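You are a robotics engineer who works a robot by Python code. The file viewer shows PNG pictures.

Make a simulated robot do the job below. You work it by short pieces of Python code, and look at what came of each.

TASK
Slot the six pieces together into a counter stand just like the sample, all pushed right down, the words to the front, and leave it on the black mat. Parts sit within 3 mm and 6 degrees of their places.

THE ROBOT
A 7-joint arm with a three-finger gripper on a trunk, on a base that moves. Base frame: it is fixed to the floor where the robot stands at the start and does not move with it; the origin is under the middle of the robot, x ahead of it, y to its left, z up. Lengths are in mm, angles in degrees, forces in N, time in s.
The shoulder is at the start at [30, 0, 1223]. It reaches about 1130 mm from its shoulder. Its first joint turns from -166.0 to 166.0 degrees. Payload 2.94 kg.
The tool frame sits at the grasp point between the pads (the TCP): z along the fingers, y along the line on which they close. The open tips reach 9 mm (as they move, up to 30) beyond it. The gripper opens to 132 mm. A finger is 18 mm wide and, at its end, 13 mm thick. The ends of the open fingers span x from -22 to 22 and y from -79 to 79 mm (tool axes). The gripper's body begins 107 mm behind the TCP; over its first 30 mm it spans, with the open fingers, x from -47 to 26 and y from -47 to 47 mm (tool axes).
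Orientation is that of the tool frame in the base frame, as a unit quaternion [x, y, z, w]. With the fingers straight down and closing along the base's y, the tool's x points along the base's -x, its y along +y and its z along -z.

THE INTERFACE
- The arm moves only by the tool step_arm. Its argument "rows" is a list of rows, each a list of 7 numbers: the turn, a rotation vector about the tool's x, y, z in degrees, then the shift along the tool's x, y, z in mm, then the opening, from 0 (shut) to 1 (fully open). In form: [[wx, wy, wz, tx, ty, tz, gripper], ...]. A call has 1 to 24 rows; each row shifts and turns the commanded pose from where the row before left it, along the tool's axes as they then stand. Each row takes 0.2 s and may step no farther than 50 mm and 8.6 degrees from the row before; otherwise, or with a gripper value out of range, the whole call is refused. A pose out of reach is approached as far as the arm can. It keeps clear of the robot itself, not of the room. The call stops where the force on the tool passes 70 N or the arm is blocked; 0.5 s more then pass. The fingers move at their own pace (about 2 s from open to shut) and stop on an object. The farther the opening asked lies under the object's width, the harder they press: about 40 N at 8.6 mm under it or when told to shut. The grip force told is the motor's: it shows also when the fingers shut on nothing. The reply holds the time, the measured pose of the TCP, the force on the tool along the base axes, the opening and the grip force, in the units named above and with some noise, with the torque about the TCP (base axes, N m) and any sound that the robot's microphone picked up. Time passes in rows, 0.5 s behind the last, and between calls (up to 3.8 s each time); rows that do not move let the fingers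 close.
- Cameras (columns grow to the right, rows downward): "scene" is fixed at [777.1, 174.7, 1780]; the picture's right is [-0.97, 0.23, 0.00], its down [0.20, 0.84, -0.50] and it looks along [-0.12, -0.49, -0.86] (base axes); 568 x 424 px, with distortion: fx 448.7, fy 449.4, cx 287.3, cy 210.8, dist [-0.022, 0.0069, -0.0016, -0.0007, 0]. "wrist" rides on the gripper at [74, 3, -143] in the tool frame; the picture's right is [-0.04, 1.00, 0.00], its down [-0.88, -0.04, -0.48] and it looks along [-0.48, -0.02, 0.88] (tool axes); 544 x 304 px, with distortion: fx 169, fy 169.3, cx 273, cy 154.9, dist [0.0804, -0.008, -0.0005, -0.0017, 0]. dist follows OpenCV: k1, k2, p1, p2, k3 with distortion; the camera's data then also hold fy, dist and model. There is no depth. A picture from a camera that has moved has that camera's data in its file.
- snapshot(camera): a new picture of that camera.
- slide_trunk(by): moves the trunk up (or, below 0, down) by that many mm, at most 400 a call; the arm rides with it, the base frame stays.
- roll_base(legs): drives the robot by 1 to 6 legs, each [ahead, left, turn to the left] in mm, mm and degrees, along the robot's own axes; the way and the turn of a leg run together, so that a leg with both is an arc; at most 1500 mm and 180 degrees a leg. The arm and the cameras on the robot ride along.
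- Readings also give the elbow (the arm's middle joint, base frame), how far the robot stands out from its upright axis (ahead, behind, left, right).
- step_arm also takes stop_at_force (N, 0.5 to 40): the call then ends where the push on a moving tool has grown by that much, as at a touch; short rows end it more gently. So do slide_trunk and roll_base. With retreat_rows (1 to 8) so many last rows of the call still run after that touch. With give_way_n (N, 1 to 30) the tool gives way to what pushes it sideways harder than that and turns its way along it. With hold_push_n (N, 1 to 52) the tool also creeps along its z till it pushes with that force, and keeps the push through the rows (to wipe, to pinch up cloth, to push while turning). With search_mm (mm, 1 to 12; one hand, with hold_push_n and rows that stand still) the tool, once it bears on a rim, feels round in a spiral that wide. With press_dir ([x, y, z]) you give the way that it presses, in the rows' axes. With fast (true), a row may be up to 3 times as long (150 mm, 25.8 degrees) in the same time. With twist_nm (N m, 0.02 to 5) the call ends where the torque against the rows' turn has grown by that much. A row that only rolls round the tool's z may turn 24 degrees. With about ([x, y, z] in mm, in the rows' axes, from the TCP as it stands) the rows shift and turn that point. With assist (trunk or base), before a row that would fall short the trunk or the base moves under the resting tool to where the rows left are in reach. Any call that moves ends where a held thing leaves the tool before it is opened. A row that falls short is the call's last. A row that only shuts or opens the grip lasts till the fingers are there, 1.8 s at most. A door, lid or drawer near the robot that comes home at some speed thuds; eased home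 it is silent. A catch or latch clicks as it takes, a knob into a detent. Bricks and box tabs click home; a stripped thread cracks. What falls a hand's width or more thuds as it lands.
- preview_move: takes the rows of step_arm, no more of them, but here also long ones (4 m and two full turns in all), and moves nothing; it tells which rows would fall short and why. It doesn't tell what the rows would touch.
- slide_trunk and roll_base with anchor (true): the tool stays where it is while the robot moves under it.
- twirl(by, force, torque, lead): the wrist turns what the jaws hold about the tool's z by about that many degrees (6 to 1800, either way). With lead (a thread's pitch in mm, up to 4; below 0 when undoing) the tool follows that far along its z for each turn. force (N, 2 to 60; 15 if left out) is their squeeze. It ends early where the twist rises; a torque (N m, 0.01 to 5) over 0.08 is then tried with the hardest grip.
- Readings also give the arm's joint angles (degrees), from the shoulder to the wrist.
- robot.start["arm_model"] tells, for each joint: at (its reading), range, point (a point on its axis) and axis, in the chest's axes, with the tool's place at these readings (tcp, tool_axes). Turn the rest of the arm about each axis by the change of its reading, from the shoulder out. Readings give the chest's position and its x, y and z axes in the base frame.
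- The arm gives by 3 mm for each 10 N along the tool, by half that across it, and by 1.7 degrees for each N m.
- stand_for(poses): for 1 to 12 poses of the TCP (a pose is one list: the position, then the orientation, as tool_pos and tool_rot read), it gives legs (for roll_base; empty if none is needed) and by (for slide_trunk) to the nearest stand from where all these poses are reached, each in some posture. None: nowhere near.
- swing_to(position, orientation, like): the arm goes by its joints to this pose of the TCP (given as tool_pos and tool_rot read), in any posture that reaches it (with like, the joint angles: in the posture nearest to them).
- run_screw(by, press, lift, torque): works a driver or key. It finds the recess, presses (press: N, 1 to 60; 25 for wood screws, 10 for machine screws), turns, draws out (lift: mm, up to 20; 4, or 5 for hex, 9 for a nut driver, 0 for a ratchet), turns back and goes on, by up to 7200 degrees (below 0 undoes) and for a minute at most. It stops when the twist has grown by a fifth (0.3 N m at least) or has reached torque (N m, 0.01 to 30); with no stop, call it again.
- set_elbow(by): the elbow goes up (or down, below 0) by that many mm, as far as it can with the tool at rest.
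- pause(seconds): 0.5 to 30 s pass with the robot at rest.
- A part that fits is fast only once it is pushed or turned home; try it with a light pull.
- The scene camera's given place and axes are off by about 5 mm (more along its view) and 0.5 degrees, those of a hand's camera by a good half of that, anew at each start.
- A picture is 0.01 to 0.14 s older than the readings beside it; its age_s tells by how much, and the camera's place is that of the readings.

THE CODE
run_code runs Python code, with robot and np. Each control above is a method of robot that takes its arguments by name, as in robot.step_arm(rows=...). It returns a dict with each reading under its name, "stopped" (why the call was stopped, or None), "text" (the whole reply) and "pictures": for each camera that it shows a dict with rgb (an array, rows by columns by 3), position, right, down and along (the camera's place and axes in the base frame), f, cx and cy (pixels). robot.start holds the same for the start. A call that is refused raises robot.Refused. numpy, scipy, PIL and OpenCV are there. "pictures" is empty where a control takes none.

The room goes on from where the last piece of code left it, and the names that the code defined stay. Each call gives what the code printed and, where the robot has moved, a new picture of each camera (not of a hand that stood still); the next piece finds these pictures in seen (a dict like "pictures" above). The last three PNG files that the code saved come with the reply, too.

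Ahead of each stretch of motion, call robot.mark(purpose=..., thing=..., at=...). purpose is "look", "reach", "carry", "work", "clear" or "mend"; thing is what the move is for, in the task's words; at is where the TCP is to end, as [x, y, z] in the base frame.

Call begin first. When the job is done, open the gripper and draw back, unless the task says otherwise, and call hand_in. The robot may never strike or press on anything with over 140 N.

Request:
begin()

```text
The code runs in /workdir/runs/start0.
clock: 0.0
tool_pos: [217.7, -346.3, 1136.6]
tool_rot: [0.0, 1.0, 0.0, -0.001]
ft_force: [0.0, 0.1, 0.1]
ft_torque: [0.04, 0.01, 0.0]
grip_width: 132.0
finger_force: 0.0
joint angles: [61.7, -14.4, 31.3, 113.3, 0.0, 49.8, -61.7]
elbow: [53.7, -43.8, 1643.0]
trunk travel left (down, up): [-287.0, 253.0]
robot x, y, heading: [2.7, -1.0, 0.1]
stands out: [278.0, 287.0, 270.0, 434.0]
chest position: [2.2, -1.4, 1221.6]
chest axes: [[1.0, 0.0, -0.0015], [0.0, 1.0, 0.001], [0.0015, -0.001, 1.0]]
at 0 s; pictures: scene, wrist
```

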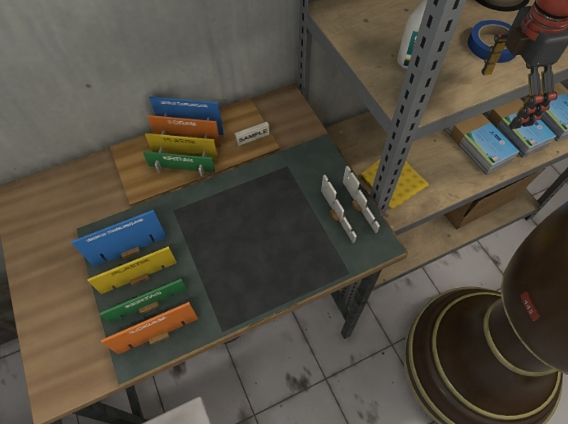

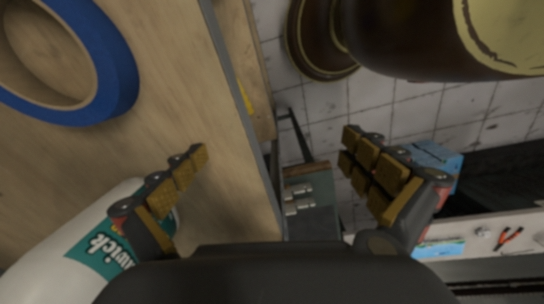

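```python
import numpy as np, cv2
from PIL import Image
s=robot.start
for k,v in s.items():
    if k not in('pictures',): print(k, v)
for c,p in s['pictures'].items():
    print(c,{k:v for k,v in p.items() if k!='rgb'})
im=s['pictures']['scene']['rgb']
Image.fromarray(im).resize((568*3,424*3),Image.LANCZOS).save('a.png')
```

```text
stopped None
text clock: 0.0
tool_pos: [217.7, -346.3, 1136.6]
tool_rot: [0.0, 1.0, 0.0, -0.001]
ft_force: [0.0, 0.1, 0.1]
ft_torque: [0.04, 0.01, 0.0]
grip_width: 132.0
finger_force: 0.0
joint angles: [61.7, -14.4, 31.3, 113.3, 0.0, 49.8, -61.7]
elbow: [53.7, -43.8, 1643.0]
trunk travel left (down, up): [-287.0, 253.0]
robot x, y, heading: [2.7, -1.0, 0.1]
stands out: [278.0, 287.0, 270.0, 434.0]
chest position: [2.2, -1.4, 1221.6]
chest axes: [[1.0, 0.0, -0.0015], [0.0, 1.0, 0.001], [0.0015, -0.001, 1.0]]
clock 0.0
tool_pos [217.7, -346.3, 1136.6]
tool_rot [0.0, 1.0, 0.0, -0.001]
ft_force [0.0, 0.1, 0.1]
ft_torque [0.04, 0.01, 0.0]
grip_width 132.0
finger_force 0.0
joint angles [61.7, -14.4, 31.3, 113.3, 0.0, 49.8, -61.7]
elbow [53.7, -43.8, 1643.0]
trunk travel left (down, up) [-287.0, 253.0]
robot x, y, heading [2.7, -1.0, 0.1]
stands out [278.0, 287.0, 270.0, 434.0]
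chest position [2.2, -1.4, 1221.6]
chest axes [[1.0, 0.0, -0.0015], [0.0, 1.0, 0.001], [0.0015, -0.001, 1.0]]
arm_model {'at': [61.71, -14.37, 31.26, 113.33, 0.03, 49.76, -61.73], 'range': [[-164.0, 164.0], [-84.0, 118.0], [-26.0, 95.0], [2.0, 147.0], [-164.0, 164.0], [-115.0, 115.0], [-172.0, 172.0]], 'point': [[28.4, 1.0, -176.9], [28.1, 1.2, 1.1], [1.5, 50.2, 217.6], [50.8, -41.8, 419.7], [111.4, -154.3, 366.3], [213.3, -343.2, 185.3], [213.4, -343.3, 115.3]], 'axis': [[0.0015, -0.001, -1.0], [0.8806, 0.4739, 0.0009], [0.8806, 0.4739, 0.0009], [0.8806, 0.4739, 0.0009], [0.3628, -0.6729, -0.6446], [0.8807, 0.4736, 0.0013], [0.002, -0.001, -1.0]], 'slides': [False, False, False, False, False, False, False], 'tcp': [213.8, -343.5, -82.7], 'tool_axes': [[-1.0, -0.0001, -0.002], [-0.0001, 1.0, -0.001], [0.002, -0.001, -1.0]]}
scene {'position': array([ 777.1,  174.7, 1780. ]), 'right': array([-0.973 ,  0.2307,  0.    ]), 'down': array([ 0.1992,  0.8405, -0.5039]), 'along': array([-0.1162, -0.4903, -0.8638]), 'f': 448.7, 'cx': 287.3, 'cy': 210.8, 'fy': 449.4, 'dist': array([-0.022 ,  0.0069, -0.0016, -0.0007,  0.    ]), 'model': 'radial', 'age_s': 0.059}
wrist {'position': array([ 143.9, -342.6, 1280.3]), 'right': array([ 4.100e-02,  9.992e-01, -2.000e-04]), 'down': array([ 0.8792, -0.0359,  0.4752]), 'along': array([ 0.4747, -0.0197, -0.8799]), 'f': 169.0, 'cx': 273.0, 'cy': 154.9, 'fy': 169.3, 'dist': array([ 0.0804, -0.008 , -0.0005, -0.0017,  0.    ]), 'model': 'radial', 'age_s': 0.025}
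at 0 s; pictures: a.png
```

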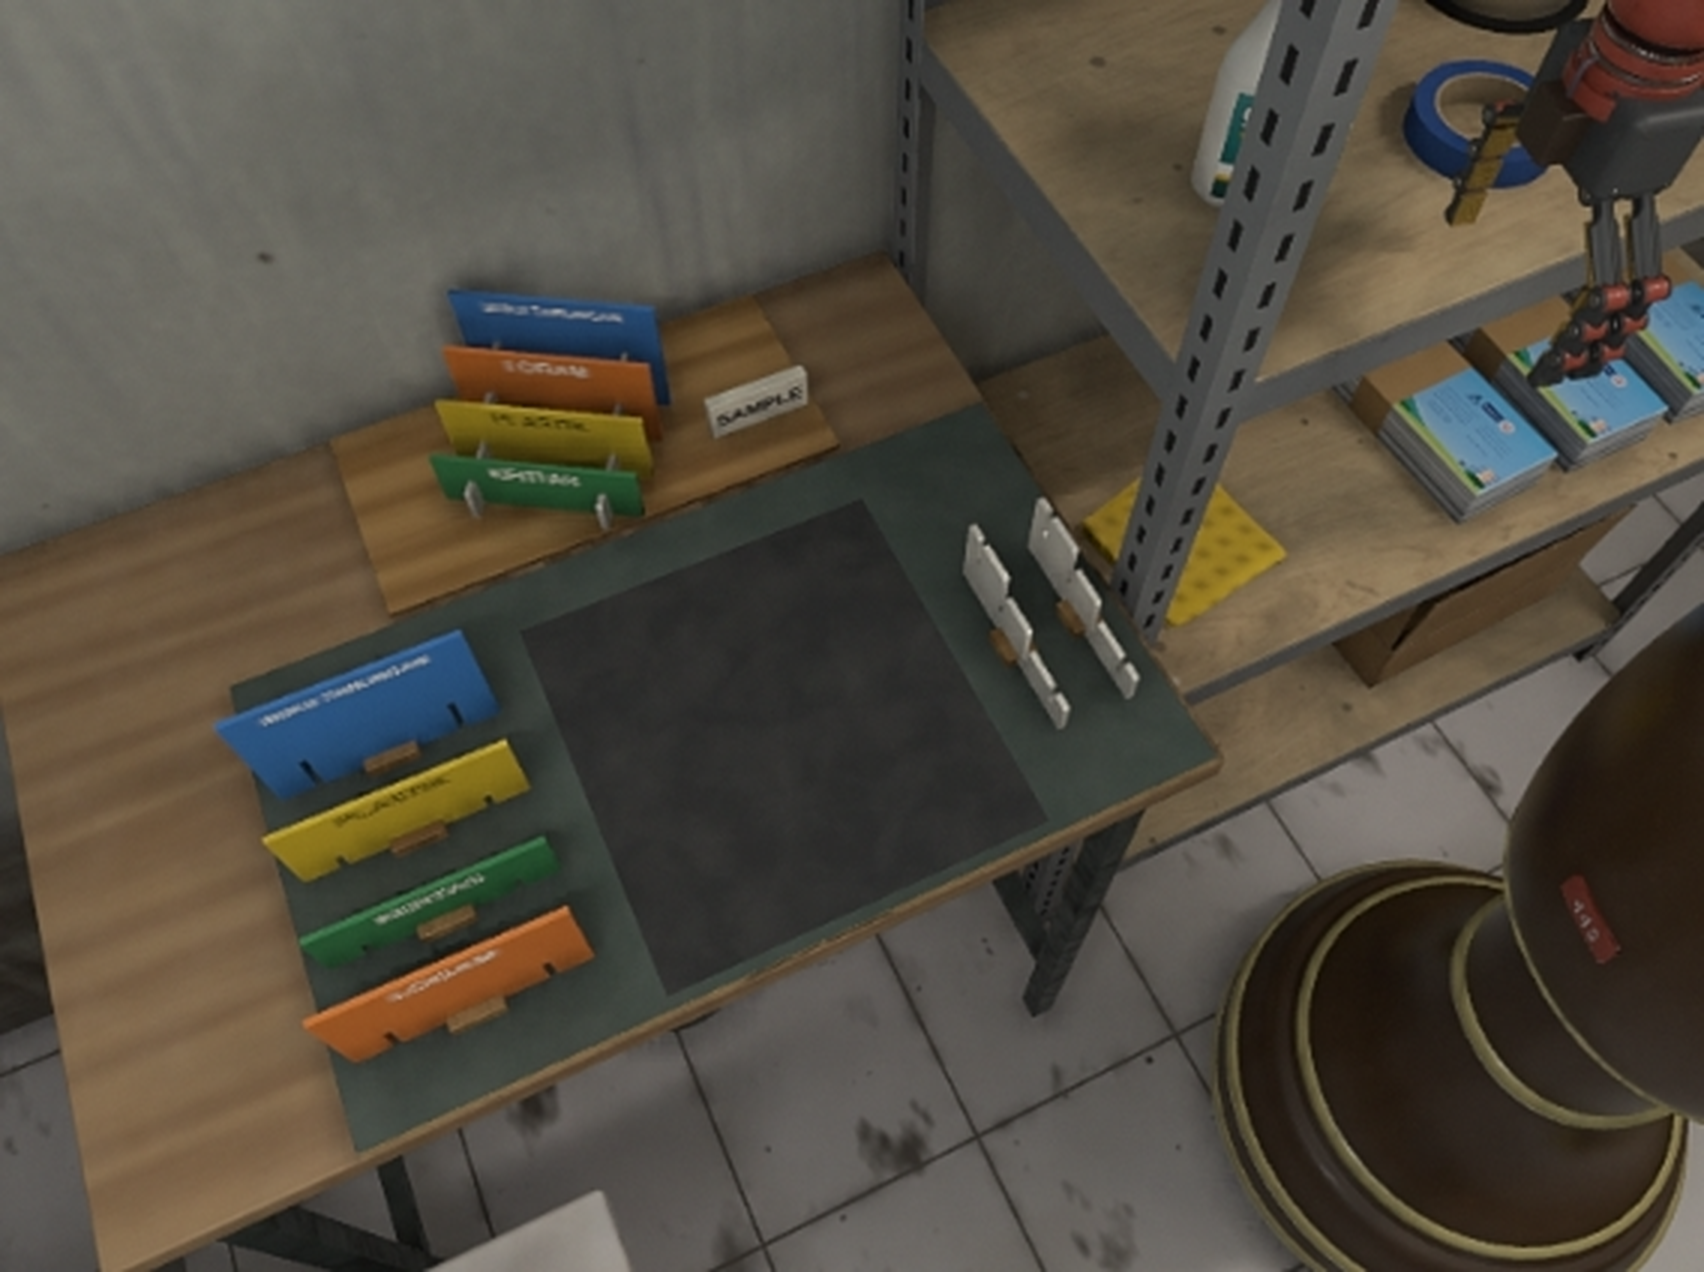

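```python
def snap(cam,n=8):
    ims=[];
    for i in range(n):
        r=robot.snapshot(camera=cam)
        p=r['pictures'][cam]
        ims.append(p['rgb'].astype(np.float32))
    p=dict(p); p['avg']=np.mean(ims,0); p['std']=np.std(ims,0).mean()
    return p
S0=snap('scene',16)
print(S0['std'])
def crop(p,x0,y0,x1,y1,k,name,gamma=1.0,grid=0):
    im=p['avg'] if 'avg' in p else p['rgb'].astype(np.float32)
    c=im[y0:y1,x0:x1]
    c=cv2.resize(c,None,fx=k,fy=k,interpolation=cv2.INTER_CUBIC)
    c=(np.clip(c/255,0,1)**gamma*255).astype(np.uint8).copy()
    if grid:
        for x in range((x0//grid+1)*grid,x1,grid):
            X=int((x-x0+.5)*k); cv2.line(c,(X,0),(X,8),(255,255,0),1); cv2.putText(c,str(x),(X-12,20),0,0.4,(255,255,0),1)
        for y in range((y0//grid+1)*grid,y1,grid):
            Y=int((y-y0+.5)*k); cv2.line(c,(0,Y),(8,Y),(255,255,0),1); cv2.putText(c,str(y),(10,Y+4),0,0.4,(255,255,0),1)
    Image.fromarray(c).save(name); return c
crop(S0,130,85,290,195,9,'a.png',0.8,10)
crop(S0,300,150,410,260,10,'b.png',0.9,10)
crop(S0,60,195,220,370,7,'c.png',0.8,10)
r=robot.snapshot(camera='scene'); print(r['text'])
```

```text
0.7368745
taken
at 0 s; pictures: a.png, b.png, c.png
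```

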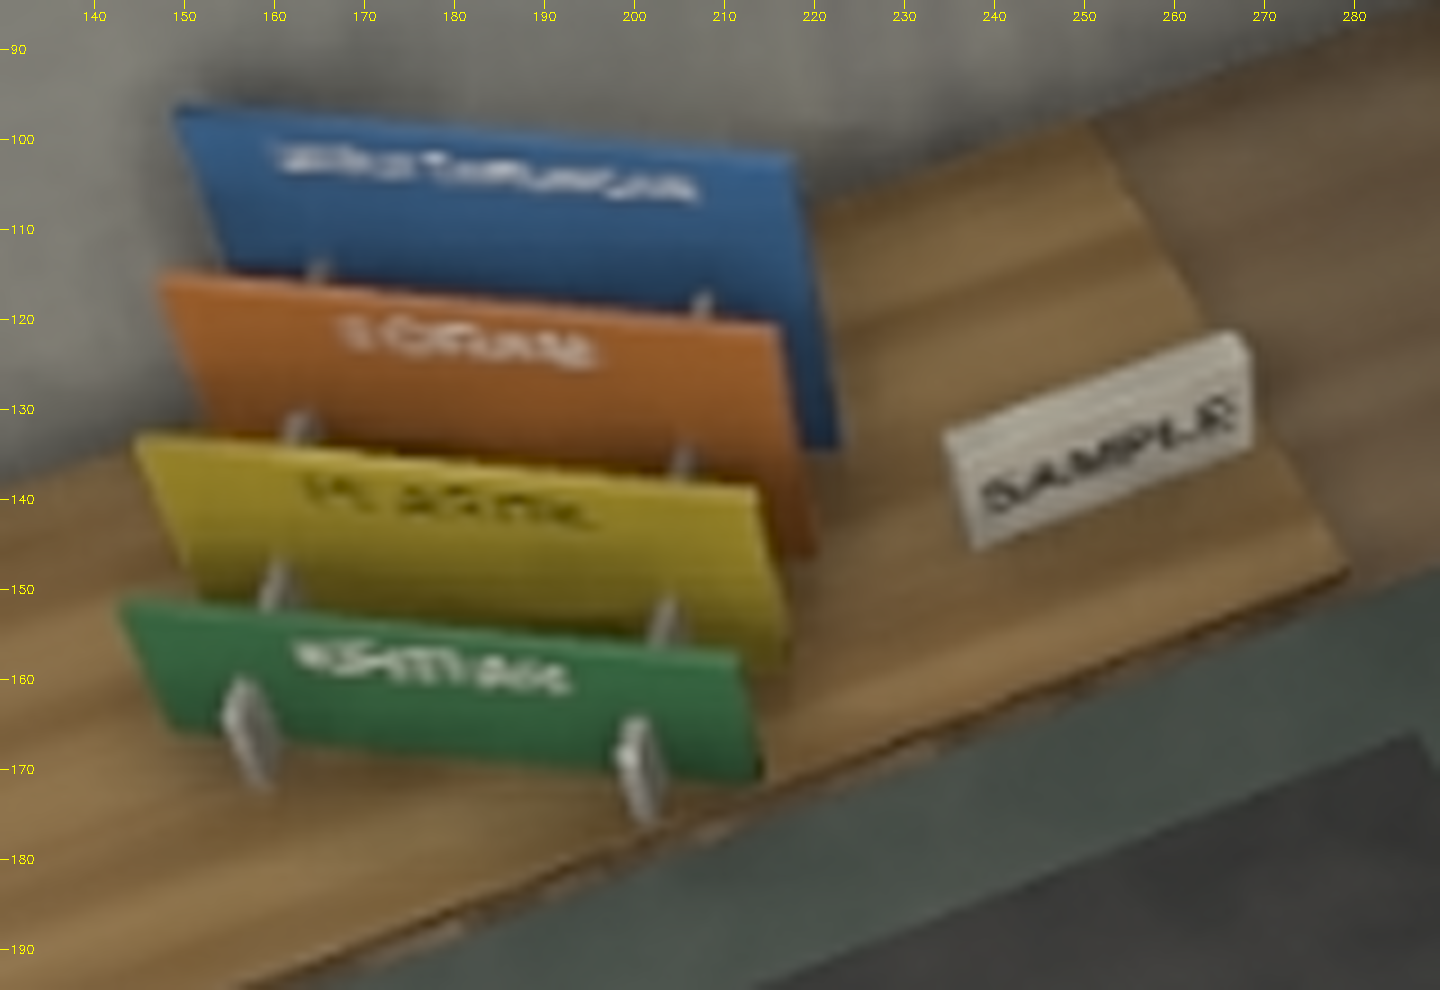

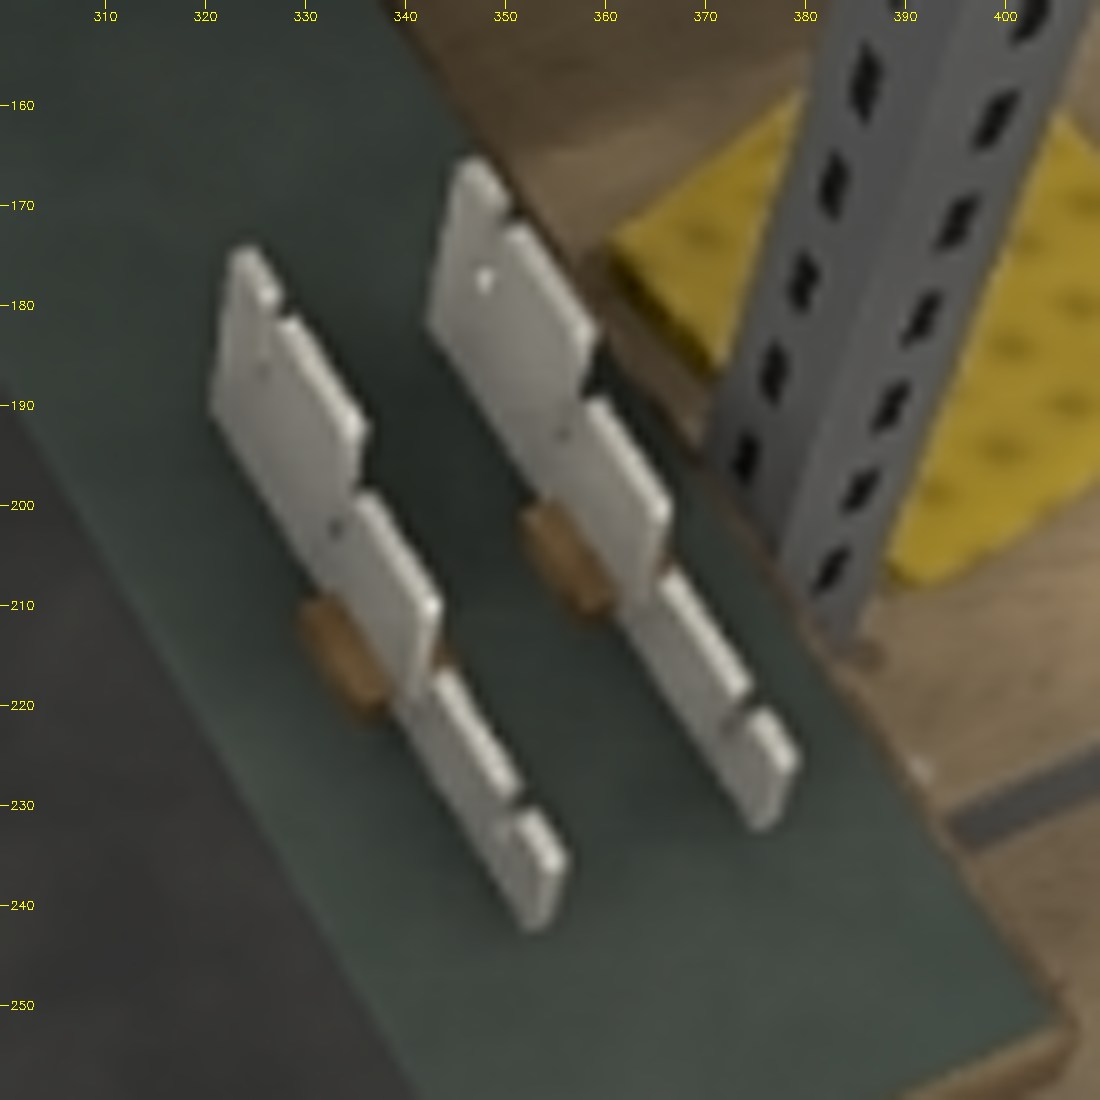

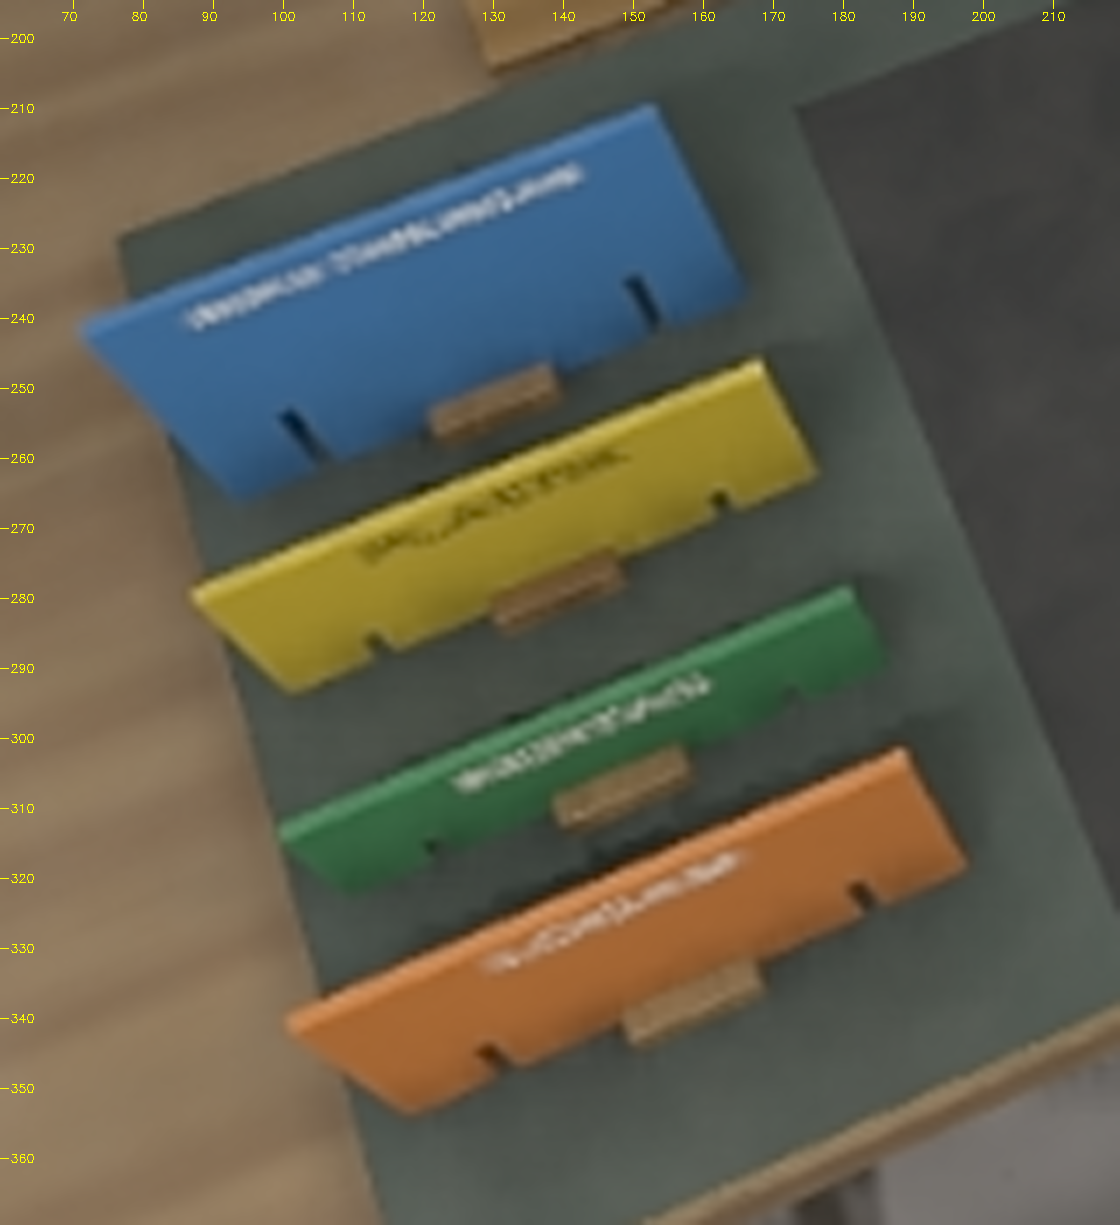

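```python
from scipy.spatial.transform import Rotation as Rot
np.set_printoptions(precision=1,suppress=True,linewidth=160)
def KD(p): return np.array([[p['f'],0,p['cx']],[0,p['fy'],p['cy']],[0,0,1.]]),np.array(p['dist'],float)
def RC(p): return np.array([p['right'],p['down'],p['along']],float)
def ray(p,u,v):
    K,D=KD(p)
    n=cv2.undistortPointsIter(np.array([[[u,v]]],float),K,D,None,None,(cv2.TERM_CRITERIA_COUNT|cv2.TERM_CRITERIA_EPS,100,1e-9))[0,0]
    d=RC(p).T@np.array([n[0],n[1],1]); return d/np.linalg.norm(d)
def bp(p,u,v,z):
    d=ray(p,u,v); o=np.array(p['position'],float); return o+d*(z-o[2])/d[2]
def proj(p,X):
    X=np.atleast_2d(np.array(X,float)); K,D=KD(p)
    c=(X-np.array(p['position']))@RC(p).T
    return cv2.projectPoints(c,np.zeros(3),np.zeros(3),K,D)[0][:,0]
print('leg foot',bp(S0,346,338,0))
for z in (700,750,800,850,900):
    print(z,'tablecorner',bp(S0,406.5,252,z),'front-left',bp(S0,35,423,z),'mat',[bp(S0,*q,z)[:2] for q in [(173,210),(287.5,166),(349,273),(222,331)]])
print('base',bp(S0,406,350,0),bp(S0,406,350,100))
for q in [(293,312),(327,380),(226,343),(255,416),(367,301),(393,353),(423,267)]:
    print(bp(S0,*q,0))
```

```text
leg foot [ 445.9 -216.3    0. ]
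700 tablecorner [ 353.5 -242.4  700. ] front-left [1296.9  -39.8  700. ] mat [array([ 941.7, -514.3]), array([ 595.9, -587.2]), array([ 519.6, -220.9]), array([ 862.7, -147.9])]
750 tablecorner [ 373.1 -223.1  750. ] front-left [1272.9  -29.9  750. ] mat [array([ 934.1, -482.4]), array([ 604.3, -551.9]), array([ 531.5, -202.6]), array([ 858.7, -133. ])]
800 tablecorner [ 392.7 -203.8  800. ] front-left [1248.8  -19.9  800. ] mat [array([ 926.5, -450.5]), array([ 612.7, -516.7]), array([ 543.5, -184.2]), array([ 854.8, -118. ])]
850 tablecorner [ 412.3 -184.5  850. ] front-left [1224.7  -10.   850. ] mat [array([ 918.9, -418.6]), array([ 621.1, -481.4]), array([ 555.4, -165.9]), array([ 850.8, -103.1])]
900 tablecorner [ 431.9 -165.2  900. ] front-left [1200.7   -0.1  900. ] mat [array([ 911.2, -386.7]), array([ 629.5, -446.1]), array([ 567.3, -147.6]), array([846.8, -88.2])]
base [ 231.4 -116.7    0. ] [ 262.1 -100.3  100. ]
[ 624.8 -367.3    0. ]
[562.1 -81.3   0. ]
[ 910.5 -306.5    0. ]
[851.3 -21.4   0. ]
[ 317.2 -341.6    0. ]
[ 284.9 -117.8    0. ]
[  35.2 -429.5    0. ]
at 0 s; pictures: none, as the robot has not moved
```

```python
W0=snap('wrist',12)
crop(W0,0,0,544,304,3,'a.png',0.7,20)
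crop(W0,250,90,400,260,7,'b.png',0.7,10)
crop(S0,0,0,568,424,3,'c.png',0.7,20)
```

```text
at 0 s; pictures: a.png, b.png, c.png
```

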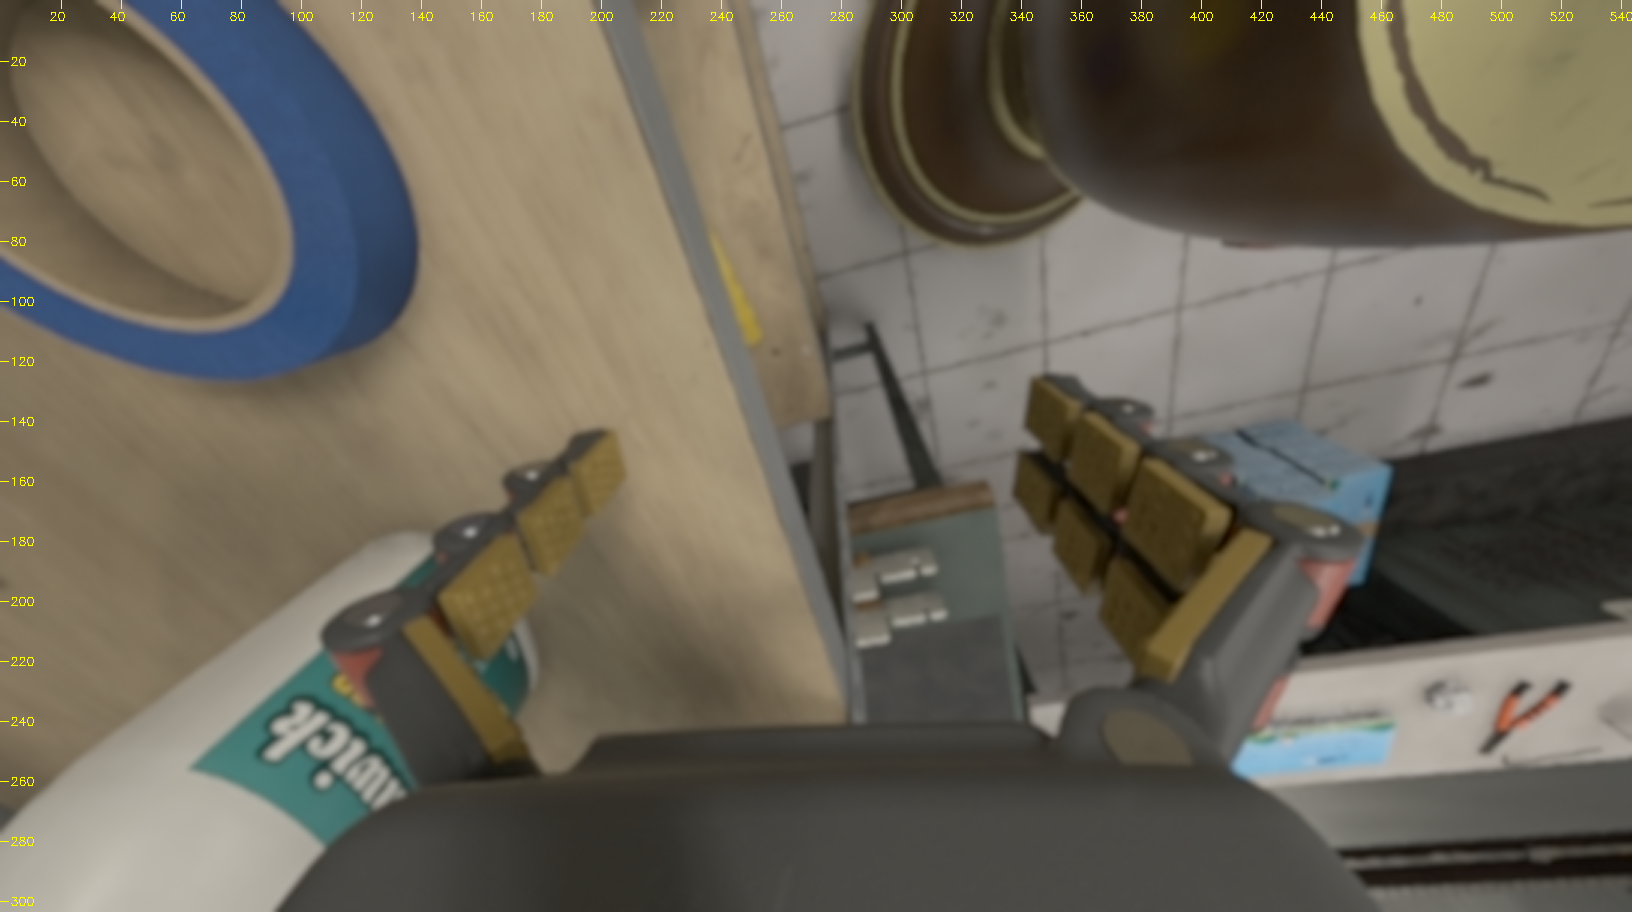

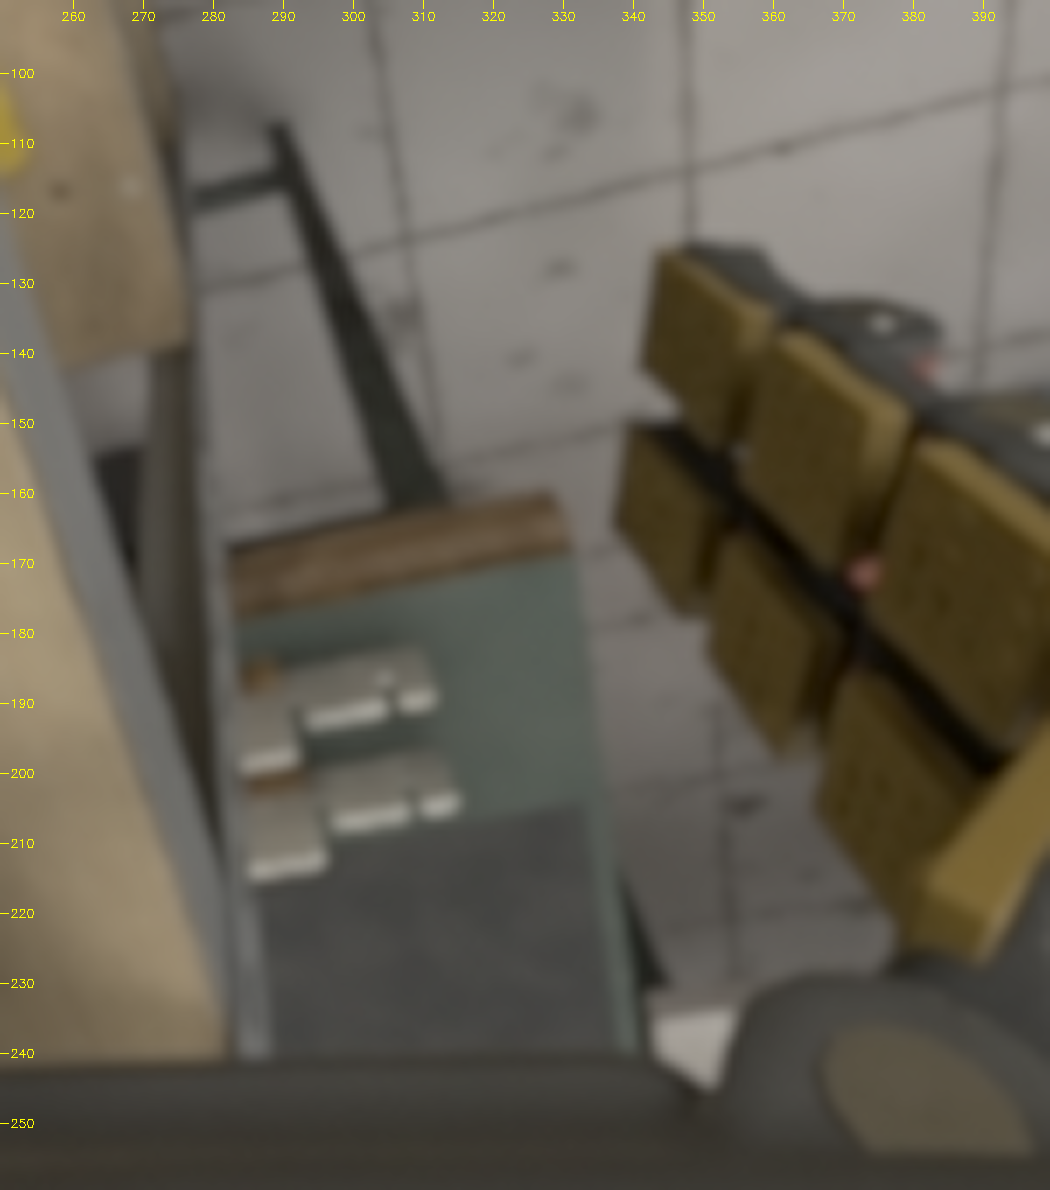

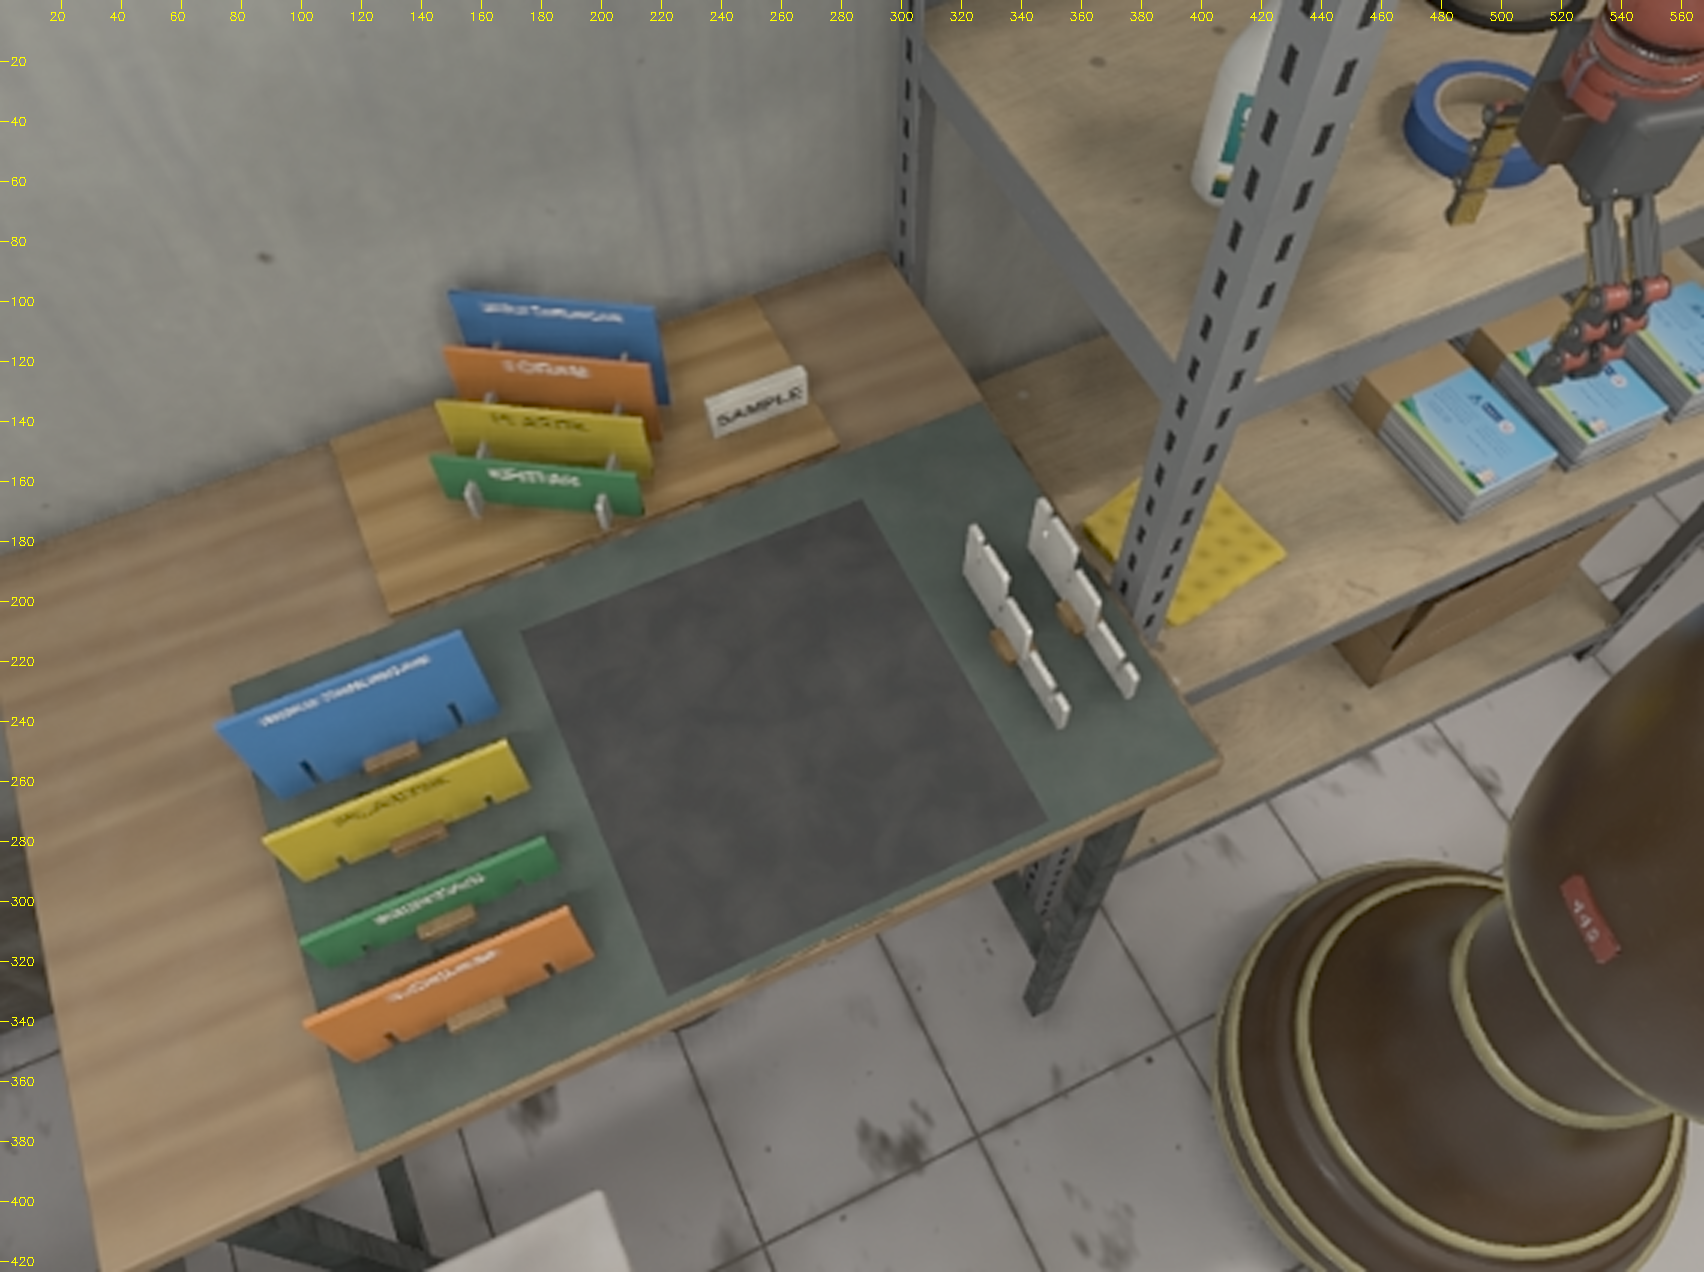

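```python
def tri(obs):
    A=np.zeros((3,3));b=np.zeros(3)
    for p,u,v in obs:
        d=ray(p,u,v);M=np.eye(3)-np.outer(d,d);A+=M;b+=M@np.array(p['position'])
    X=np.linalg.solve(A,b)
    return X,[np.round(proj(p,X)[0]-[u,v],1) for p,u,v in obs]
print('table corner',tri([(S0,406.5,252),(W0,331,167)]))
print('mat corner',tri([(S0,349,273),(W0,332.7,204.5)]))
print('side R front top',tri([(S0,378.3,225.5),(W0,311.5,189.3)]))
print('side L front top',tri([(S0,355,235.7),(W0,315,204.2)]))
print('side L step2 front top',tri([(S0,342.6,210.2),(W0,296,212.3)]))
print('side R step2 front top',tri([(S0,365.7,200.5),(W0,292,197.7)]))
print('bench corner',tri([(S0,200,397),(W0,343,235)]))
print('shelf corner',tri([(S0,419,127),(W0,281,238)]))
print('leg foot',tri([(S0,346,338),(W0,289.5,107)]))
for q in [(402,145),(430,140),(463,155),(455,193),(463,152),(543,138)]:
    print(q,bp(W0,*q,0),bp(W0,*q,250))
for q in [(343,235),(435,222),(543,211)]:
    print(q,bp(W0,*q,800),bp(W0,*q,700))
for q in [(200,0),(281,238)]:
    print(q,bp(W0,*q,1100),bp(W0,*q,1080))
```

```text
table corner (array([ 416.9, -182.7,  859. ]), [array([-0.8, -0.5]), array([ 0.6, -0.4])])
mat corner (array([ 559.5, -162.7,  863.5]), [array([-0.6, -0.6]), array([ 0.5, -0.3])])
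side R front top (array([ 468.5, -244. ,  895. ]), [array([-0.3, -0.2]), array([ 0.2, -0.1])])
side L front top (array([ 526.8, -230.8,  895.1]), [array([0. , 0.1]), array([-0.1,  0. ])])
side L step2 front top (array([ 539.5, -290.1,  913. ]), [array([0. , 0.1]), array([-0.,  0.])])
side R step2 front top (array([ 481.4, -302.4,  913.7]), [array([-0.1, -0. ]), array([ 0., -0.])])
bench corner (array([937.4, -14.7, 693.6]), [array([-0.8, -0.9]), array([ 0.4, -0.3])])
shelf corner (array([ 389.6, -338.3, 1101.5]), [array([-0.5, -0.8]), array([ 1. , -0.8])])
leg foot (array([ 441.9, -226.5,  -32.7]), [array([-0.7, -0.6]), array([ 0.4, -0.3])])
(402, 145) [787.3 670.3   0. ] [661.6 472.5 250. ]
(430, 140) [753.5 860.7   0. ] [634.5 625.7 250. ]
(463, 155) [ 898.7 1152.2    0. ] [751.3 860.3 250. ]
(455, 193) [1294.1 1262.2    0. ] [1069.5  948.8  250. ]
(463, 152) [ 871.1 1139.8    0. ] [729.1 850.3 250. ]
(543, 138) [ 777.  1608.3    0. ] [ 653.3 1227.4  250. ]
(343, 235) [795.2 -75.7 800. ] [930.8 -20.2 700. ]
(435, 222) [717.  249.7 800. ] [836.3 373.1 700. ]
(543, 211) [657.7 557.7 800. ] [764.7 745.2 700. ]
(200, 0) [ 102.6 -397.5 1100. ] [  98.  -403.6 1080. ]
(281, 238) [ 393.5 -339.9 1100. ] [ 421.2 -339.6 1080. ]
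at 0 s; pictures: none, as the robot has not moved
```

```python
for i in range(3):
    r=robot.snapshot(camera='wrist'); p=r['pictures']['wrist']; print(list(r.keys()),[np.round(p[k],4).tolist() for k in('position','right','along')])
ZT=860
m=[bp(S0,*q,ZT) for q in [(173,210),(287.5,166),(349,273),(222,331)]]
d=(m[0]-m[1])+(m[3]-m[2]); th=np.arctan2(d[1],d[0]); d2=(m[3]-m[0])+(m[2]-m[1]); print(np.degrees(th),np.degrees(np.arctan2(d2[1],d2[0]))-90)
TH=np.radians(11.9)
RT=Rot.from_euler('z',TH).as_matrix()
def T(X): return np.array(X)@RT      # base->table
def B(X): return np.array(X)@RT.T    # table->base
print('mat',T(m))
print('sides',T([[468.5,-244,895],[526.8,-230.8,895],[539.5,-290.1,913],[481.4,-302.4,913.7]]))
print('side back bottom',T(bp(S0,320.5,190,ZT)),T(bp(S0,342.2,181.5,ZT)),'front bottom',T(bp(S0,352,242.5,ZT)),T(bp(S0,374.8,232.5,ZT)))
for n,q in dict(blue=[(93.5,266.5),(166.3,237)],yellow=[(101.5,293.8),(176.5,262)],green=[(109.5,322.5),(186.5,289)],orange=[(118,354),(197.7,318)]).items():
    print(n,[T(bp(S0,*x,ZT)) for x in q])
print('shelf corner',T([389.6,-338.3,1101.5]),'table corner',T([416.9,-182.7,859]))
# shelf top-left edge at z=1100
for q in [(308,13),(350,75),(393,131),(419,127),(567,70)]:
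    print(q,T(bp(S0,*q,1100)))
crop(S0,350,0,480,240,5,'a.png',0.7,10)
```

```text
['stopped', 'text', 'taken', 'pictures'] [[143.9, -342.6, 1280.3], [0.041, 0.9992, -0.0002], [0.4747, -0.0197, -0.8799]]
['stopped', 'text', 'taken', 'pictures'] [[143.9, -342.6, 1280.3], [0.041, 0.9992, -0.0002], [0.4747, -0.0197, -0.8799]]
['stopped', 'text', 'taken', 'pictures'] [[143.9, -342.6, 1280.3], [0.041, 0.9992, -0.0002], [0.4747, -0.0197, -0.8799]]
11.956055867155746 11.968558788051439
mat [[ 812.6 -592.5  860. ]
 [ 511.6 -592.6  860. ]
 [ 512.3 -273.8  860. ]
 [ 811.1 -273.2  860. ]]
sides [[ 408.1 -335.4  895. ]
 [ 467.9 -334.5  895. ]
 [ 468.1 -395.1  913. ]
 [ 408.7 -395.2  913.7]]
side back bottom [ 469.4 -493.3  860. ] [ 409.4 -492.6  860. ] front bottom [ 469.7 -336.1  860. ] [ 409.4 -336.   860. ]
blue [array([1018.1, -528.5,  860. ]), array([ 848.9, -530.2,  860. ])]
yellow [array([1017.1, -458.1,  860. ]), array([ 847.3, -460.6,  860. ])]
green [array([1017., -389.,  860.]), array([ 847.7, -390.9,  860. ])]
orange [array([1017.4, -318.4,  860. ]), array([ 847.2, -320.3,  860. ])]
shelf corner [ 311.5 -411.4 1101.5] table corner [ 370.3 -264.7  859. ]
(308, 13) [ 352.1 -816.7 1100. ]
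(350, 75) [ 363.5 -593.8 1100. ]
(393, 131) [ 362.8 -423.2 1100. ]
(419, 127) [ 310.7 -410.  1100. ]
(567, 70) [ -72.1 -407.8 1100. ]
at 0 s; pictures: a.png
```

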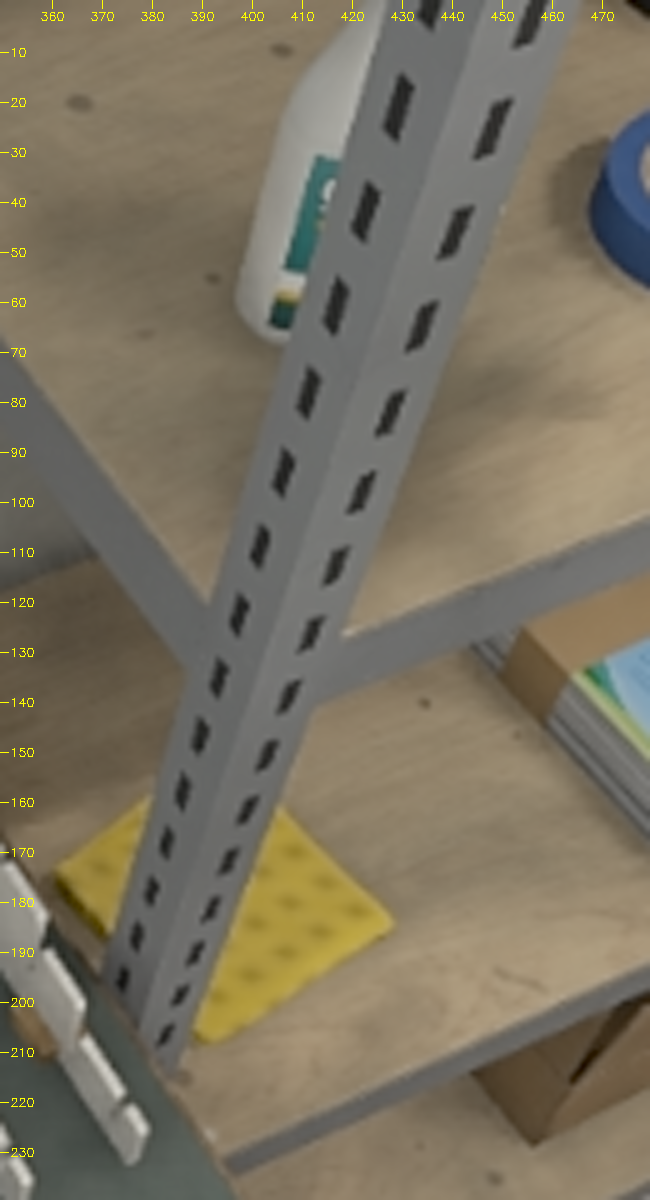

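```python
from scipy.spatial.transform import Slerp
TH=np.radians(11.96); RT=Rot.from_euler('z',TH).as_matrix()
class St: pass
st=St(); st.p=np.array(s['tool_pos']); st.R=Rot.from_quat(s['tool_rot']); st.g=1.0; st.log=[]
def upd(r):
    st.r=r; st.p=np.array(r['tool_pos'],float); st.R=Rot.from_quat(r['tool_rot']); st.log.append({k:v for k,v in r.items() if k!='pictures'})
def ori(xdeg,tilt=0,roll=0):
    # fingers down, tool x at xdeg in table axes; tilt about tool y
    t=np.radians(xdeg)+TH; x=np.array([np.cos(t),np.sin(t),0]); z=np.array([0,0,-1.]); y=np.cross(z,x)
    return Rot.from_matrix(np.c_[x,y,z])*Rot.from_euler('y',tilt,degrees=True)*Rot.from_euler('x',roll,degrees=True)
def show(r):
    M=RT.T@st.R.as_matrix()
    print('stop:',r['stopped'],'| T',T(st.p),'yaw(y-axis) %.2f'%np.degrees(np.arctan2(M[1,1],M[0,1])),'z-axis',np.round(M[:,2],4).tolist(),'F',T(r['ft_force']),'M',np.round(T(r['ft_torque']),2).tolist(),'w',r['grip_width'],'ff',r['finger_force'],'t',r['clock'])
def plan(wps,vmax=35,wmax=7,g0=None,blend=25,nmin=2,tail=0):
    # wps: list of (pos_base,Rot,grip); smooth path with rounded corners and eased speed
    P=[st.p]+[np.array(w[0],float) for w in wps]; Rs=[st.R]+[w[1] for w in wps]; G=[st.g if g0 is None else g0]+[w[2] for w in wps]
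    L=[max(np.linalg.norm(P[i+1]-P[i])/vmax,np.degrees((Rs[i].inv()*Rs[i+1]).magnitude())/wmax,1e-3) for i in range(len(wps))]
    c=np.r_[0,np.cumsum(L)]; tot=c[-1]; sl=Slerp(c,Rot.concatenate(Rs)); P=np.array(P)
    n=max(nmin,int(np.ceil(tot+min(2,tot*0.6))))
    w=np.minimum(1,np.minimum(np.arange(n)+1,n-np.arange(n))/2.5); u=np.cumsum(w)/w.sum()*tot
    lin=lambda t:np.array([np.interp(t,c,P[:,k]) for k in range(3)])
    out=[]
    for t in u:
        t=min(t,tot); p=lin(t)
        for i in range(1,len(c)-1):
            h=min(blend/vmax,L[i-1]/2,L[i]/2)
            if abs(t-c[i])<h:
                q=(t-c[i]+h)/(2*h); p=(1-q)**2*lin(c[i]-h)+2*q*(1-q)*P[i]+q*q*lin(c[i]+h)
        out.append((p,sl(t),float(G[min(len(G)-1,max(1,np.searchsorted(c,t-1e-9)))])))
    out+= [out[-1]]*tail
    return torows(out)
def torows(out):
    rows=[];p0,R0=st.p,st.R
    for p,R,g in out:
        rows.append([float(x) for x in np.r_[np.degrees((R0.inv()*R).as_rotvec()),R0.inv().apply(p-p0),g]]); p0,R0=p,R
    return rows
def run(rows,**k):
    r=robot.step_arm(rows=rows,**k); upd(r); st.g=rows[-1][6]; show(r); return r
tgt=np.array([140,-255,1150.])
rows=plan([([195,-280,1150],ori(140),0.3),(tgt,ori(90),0.3)],wmax=7.5)
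print(np.round(rows,1)); print(robot.preview_move(rows=rows)['text'])
robot.mark(purpose='reach',thing='first side piece',at=[570,-125,1150])
r=run(rows); print(r['text'])
```

```text
[[-0.  -0.   2.7  2.2  6.5 -1.3  0.3]
 [-0.  -0.   5.5  5.1 12.7 -2.6  0.3]
 [-0.  -0.   6.8  7.8 15.2 -3.3  0.3]
 [-0.  -0.   6.8  9.6 14.2 -3.3  0.3]
 [-0.  -0.   6.8 10.4  9.8 -2.4  0.3]
 [ 0.   0.   6.8  8.9  1.2 -0.5  0.3]
 [ 0.   0.   6.8  8.1 -1.6  0.   0.3]
 [ 0.   0.   6.8  7.9 -2.6  0.   0.3]
 [ 0.   0.   6.8  7.5 -3.5  0.   0.3]
 [ 0.   0.   6.8  7.  -4.3  0.   0.3]
 [ 0.   0.   6.8  6.5 -5.2  0.   0.3]
 [ 0.   0.   5.5  4.6 -4.7  0.   0.3]
 [ 0.   0.   2.7  2.1 -2.6  0.   0.3]]
every row is in reach
stop: None | T [  83.5 -277.5 1151.6] yaw(y-axis) 0.22 z-axis [0.0013, -0.0016, -1.0] F [0.4 0.2 1.4] M [0.02, 0.08, -0.04] w 39.4 ff 0.2 t 3.9
clock: 3.9
tool_pos: [139.2, -254.2, 1151.6]
tool_rot: [0.628, 0.778, 0.0, 0.001]
ft_force: [0.3, 0.3, 1.4]
ft_torque: [0.0, 0.08, -0.04]
grip_width: 39.4
finger_force: 0.2
joint angles: [67.1, -30.6, 29.2, 129.0, 0.2, 52.3, 10.6]
elbow: [-1.7, 68.9, 1641.8]
joints allow a turn about the tool's z of: [160.0, -180.0]
trunk travel left (down, up): [-287.0, 253.0]
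robot x, y, heading: [2.7, -1.0, 0.1]
stands out: [270.0, 287.0, 272.0, 315.0]
chest position: [0.2, 0.3, 1221.4]
chest axes: [[1.0, 0.0, -0.0008], [0.0, 1.0, -0.0003], [0.0008, 0.0003, 1.0]]
at 4 s; pictures: scene, wrist
```

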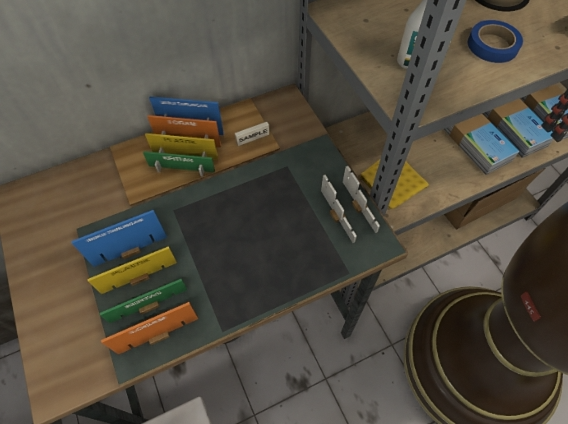

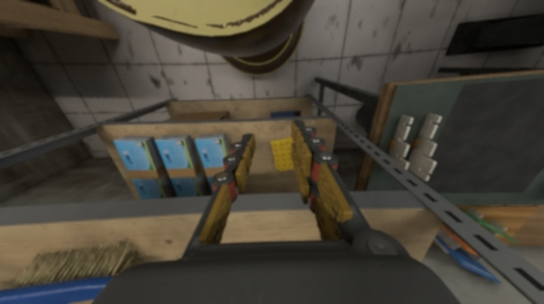

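```python
WS=[]; SS=[]
def look(tag,n=6):
    w=snap('wrist',n); sc=snap('scene',n)
    for q in (w,sc): q.update(tag=tag,tp=st.p.copy(),tR=st.R,gw=st.r['grip_width'])
    WS.append(w); SS.append(sc); return w,sc
W0.update(tag='start',tp=np.array(s['tool_pos']),tR=Rot.from_quat(s['tool_rot']),gw=132); WS.append(W0); SS.append(S0)
look('off shelf')
robot.mark(purpose='reach',thing='first side piece',at=[570,-125,1150])
r=robot.roll_base(legs=[[430,130,0]]); upd(r); show(r); print(r['text'])
w,sc=look('stand')
crop(w,0,0,544,304,3,'a.png',0.7,20); crop(sc,0,0,568,424,3,'b.png',0.7,20);
```

```text
stop: None | T [ 533.5 -240.4 1151.6] yaw(y-axis) 0.54 z-axis [0.0028, -0.0003, -1.0] F [-0.2 -0.7 -0.3] M [-0.02, 0.01, 0.01] w 39.4 ff 0.1 t 8.3
clock: 8.3
tool_pos: [571.7, -124.6, 1151.6]
tool_rot: [0.626, 0.78, 0.001, 0.001]
ft_force: [-0.1, -0.7, -0.3]
ft_torque: [-0.02, 0.01, 0.01]
grip_width: 39.4
finger_force: 0.1
joint angles: [67.0, -30.5, 29.4, 129.0, 0.2, 52.0, 10.7]
elbow: [432.2, 196.9, 1642.2]
trunk travel left (down, up): [-289.0, 251.0]
robot x, y, heading: [431.3, 127.4, 0.5]
stands out: [270.0, 288.0, 272.0, 316.0]
chest position: [433.2, 129.1, 1223.5]
chest axes: [[1.0, 0.0058, -0.001], [-0.0058, 1.0, -0.0001], [0.001, 0.0001, 1.0]]
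at 8 s; pictures: scene, wrist, a.png, b.png
```

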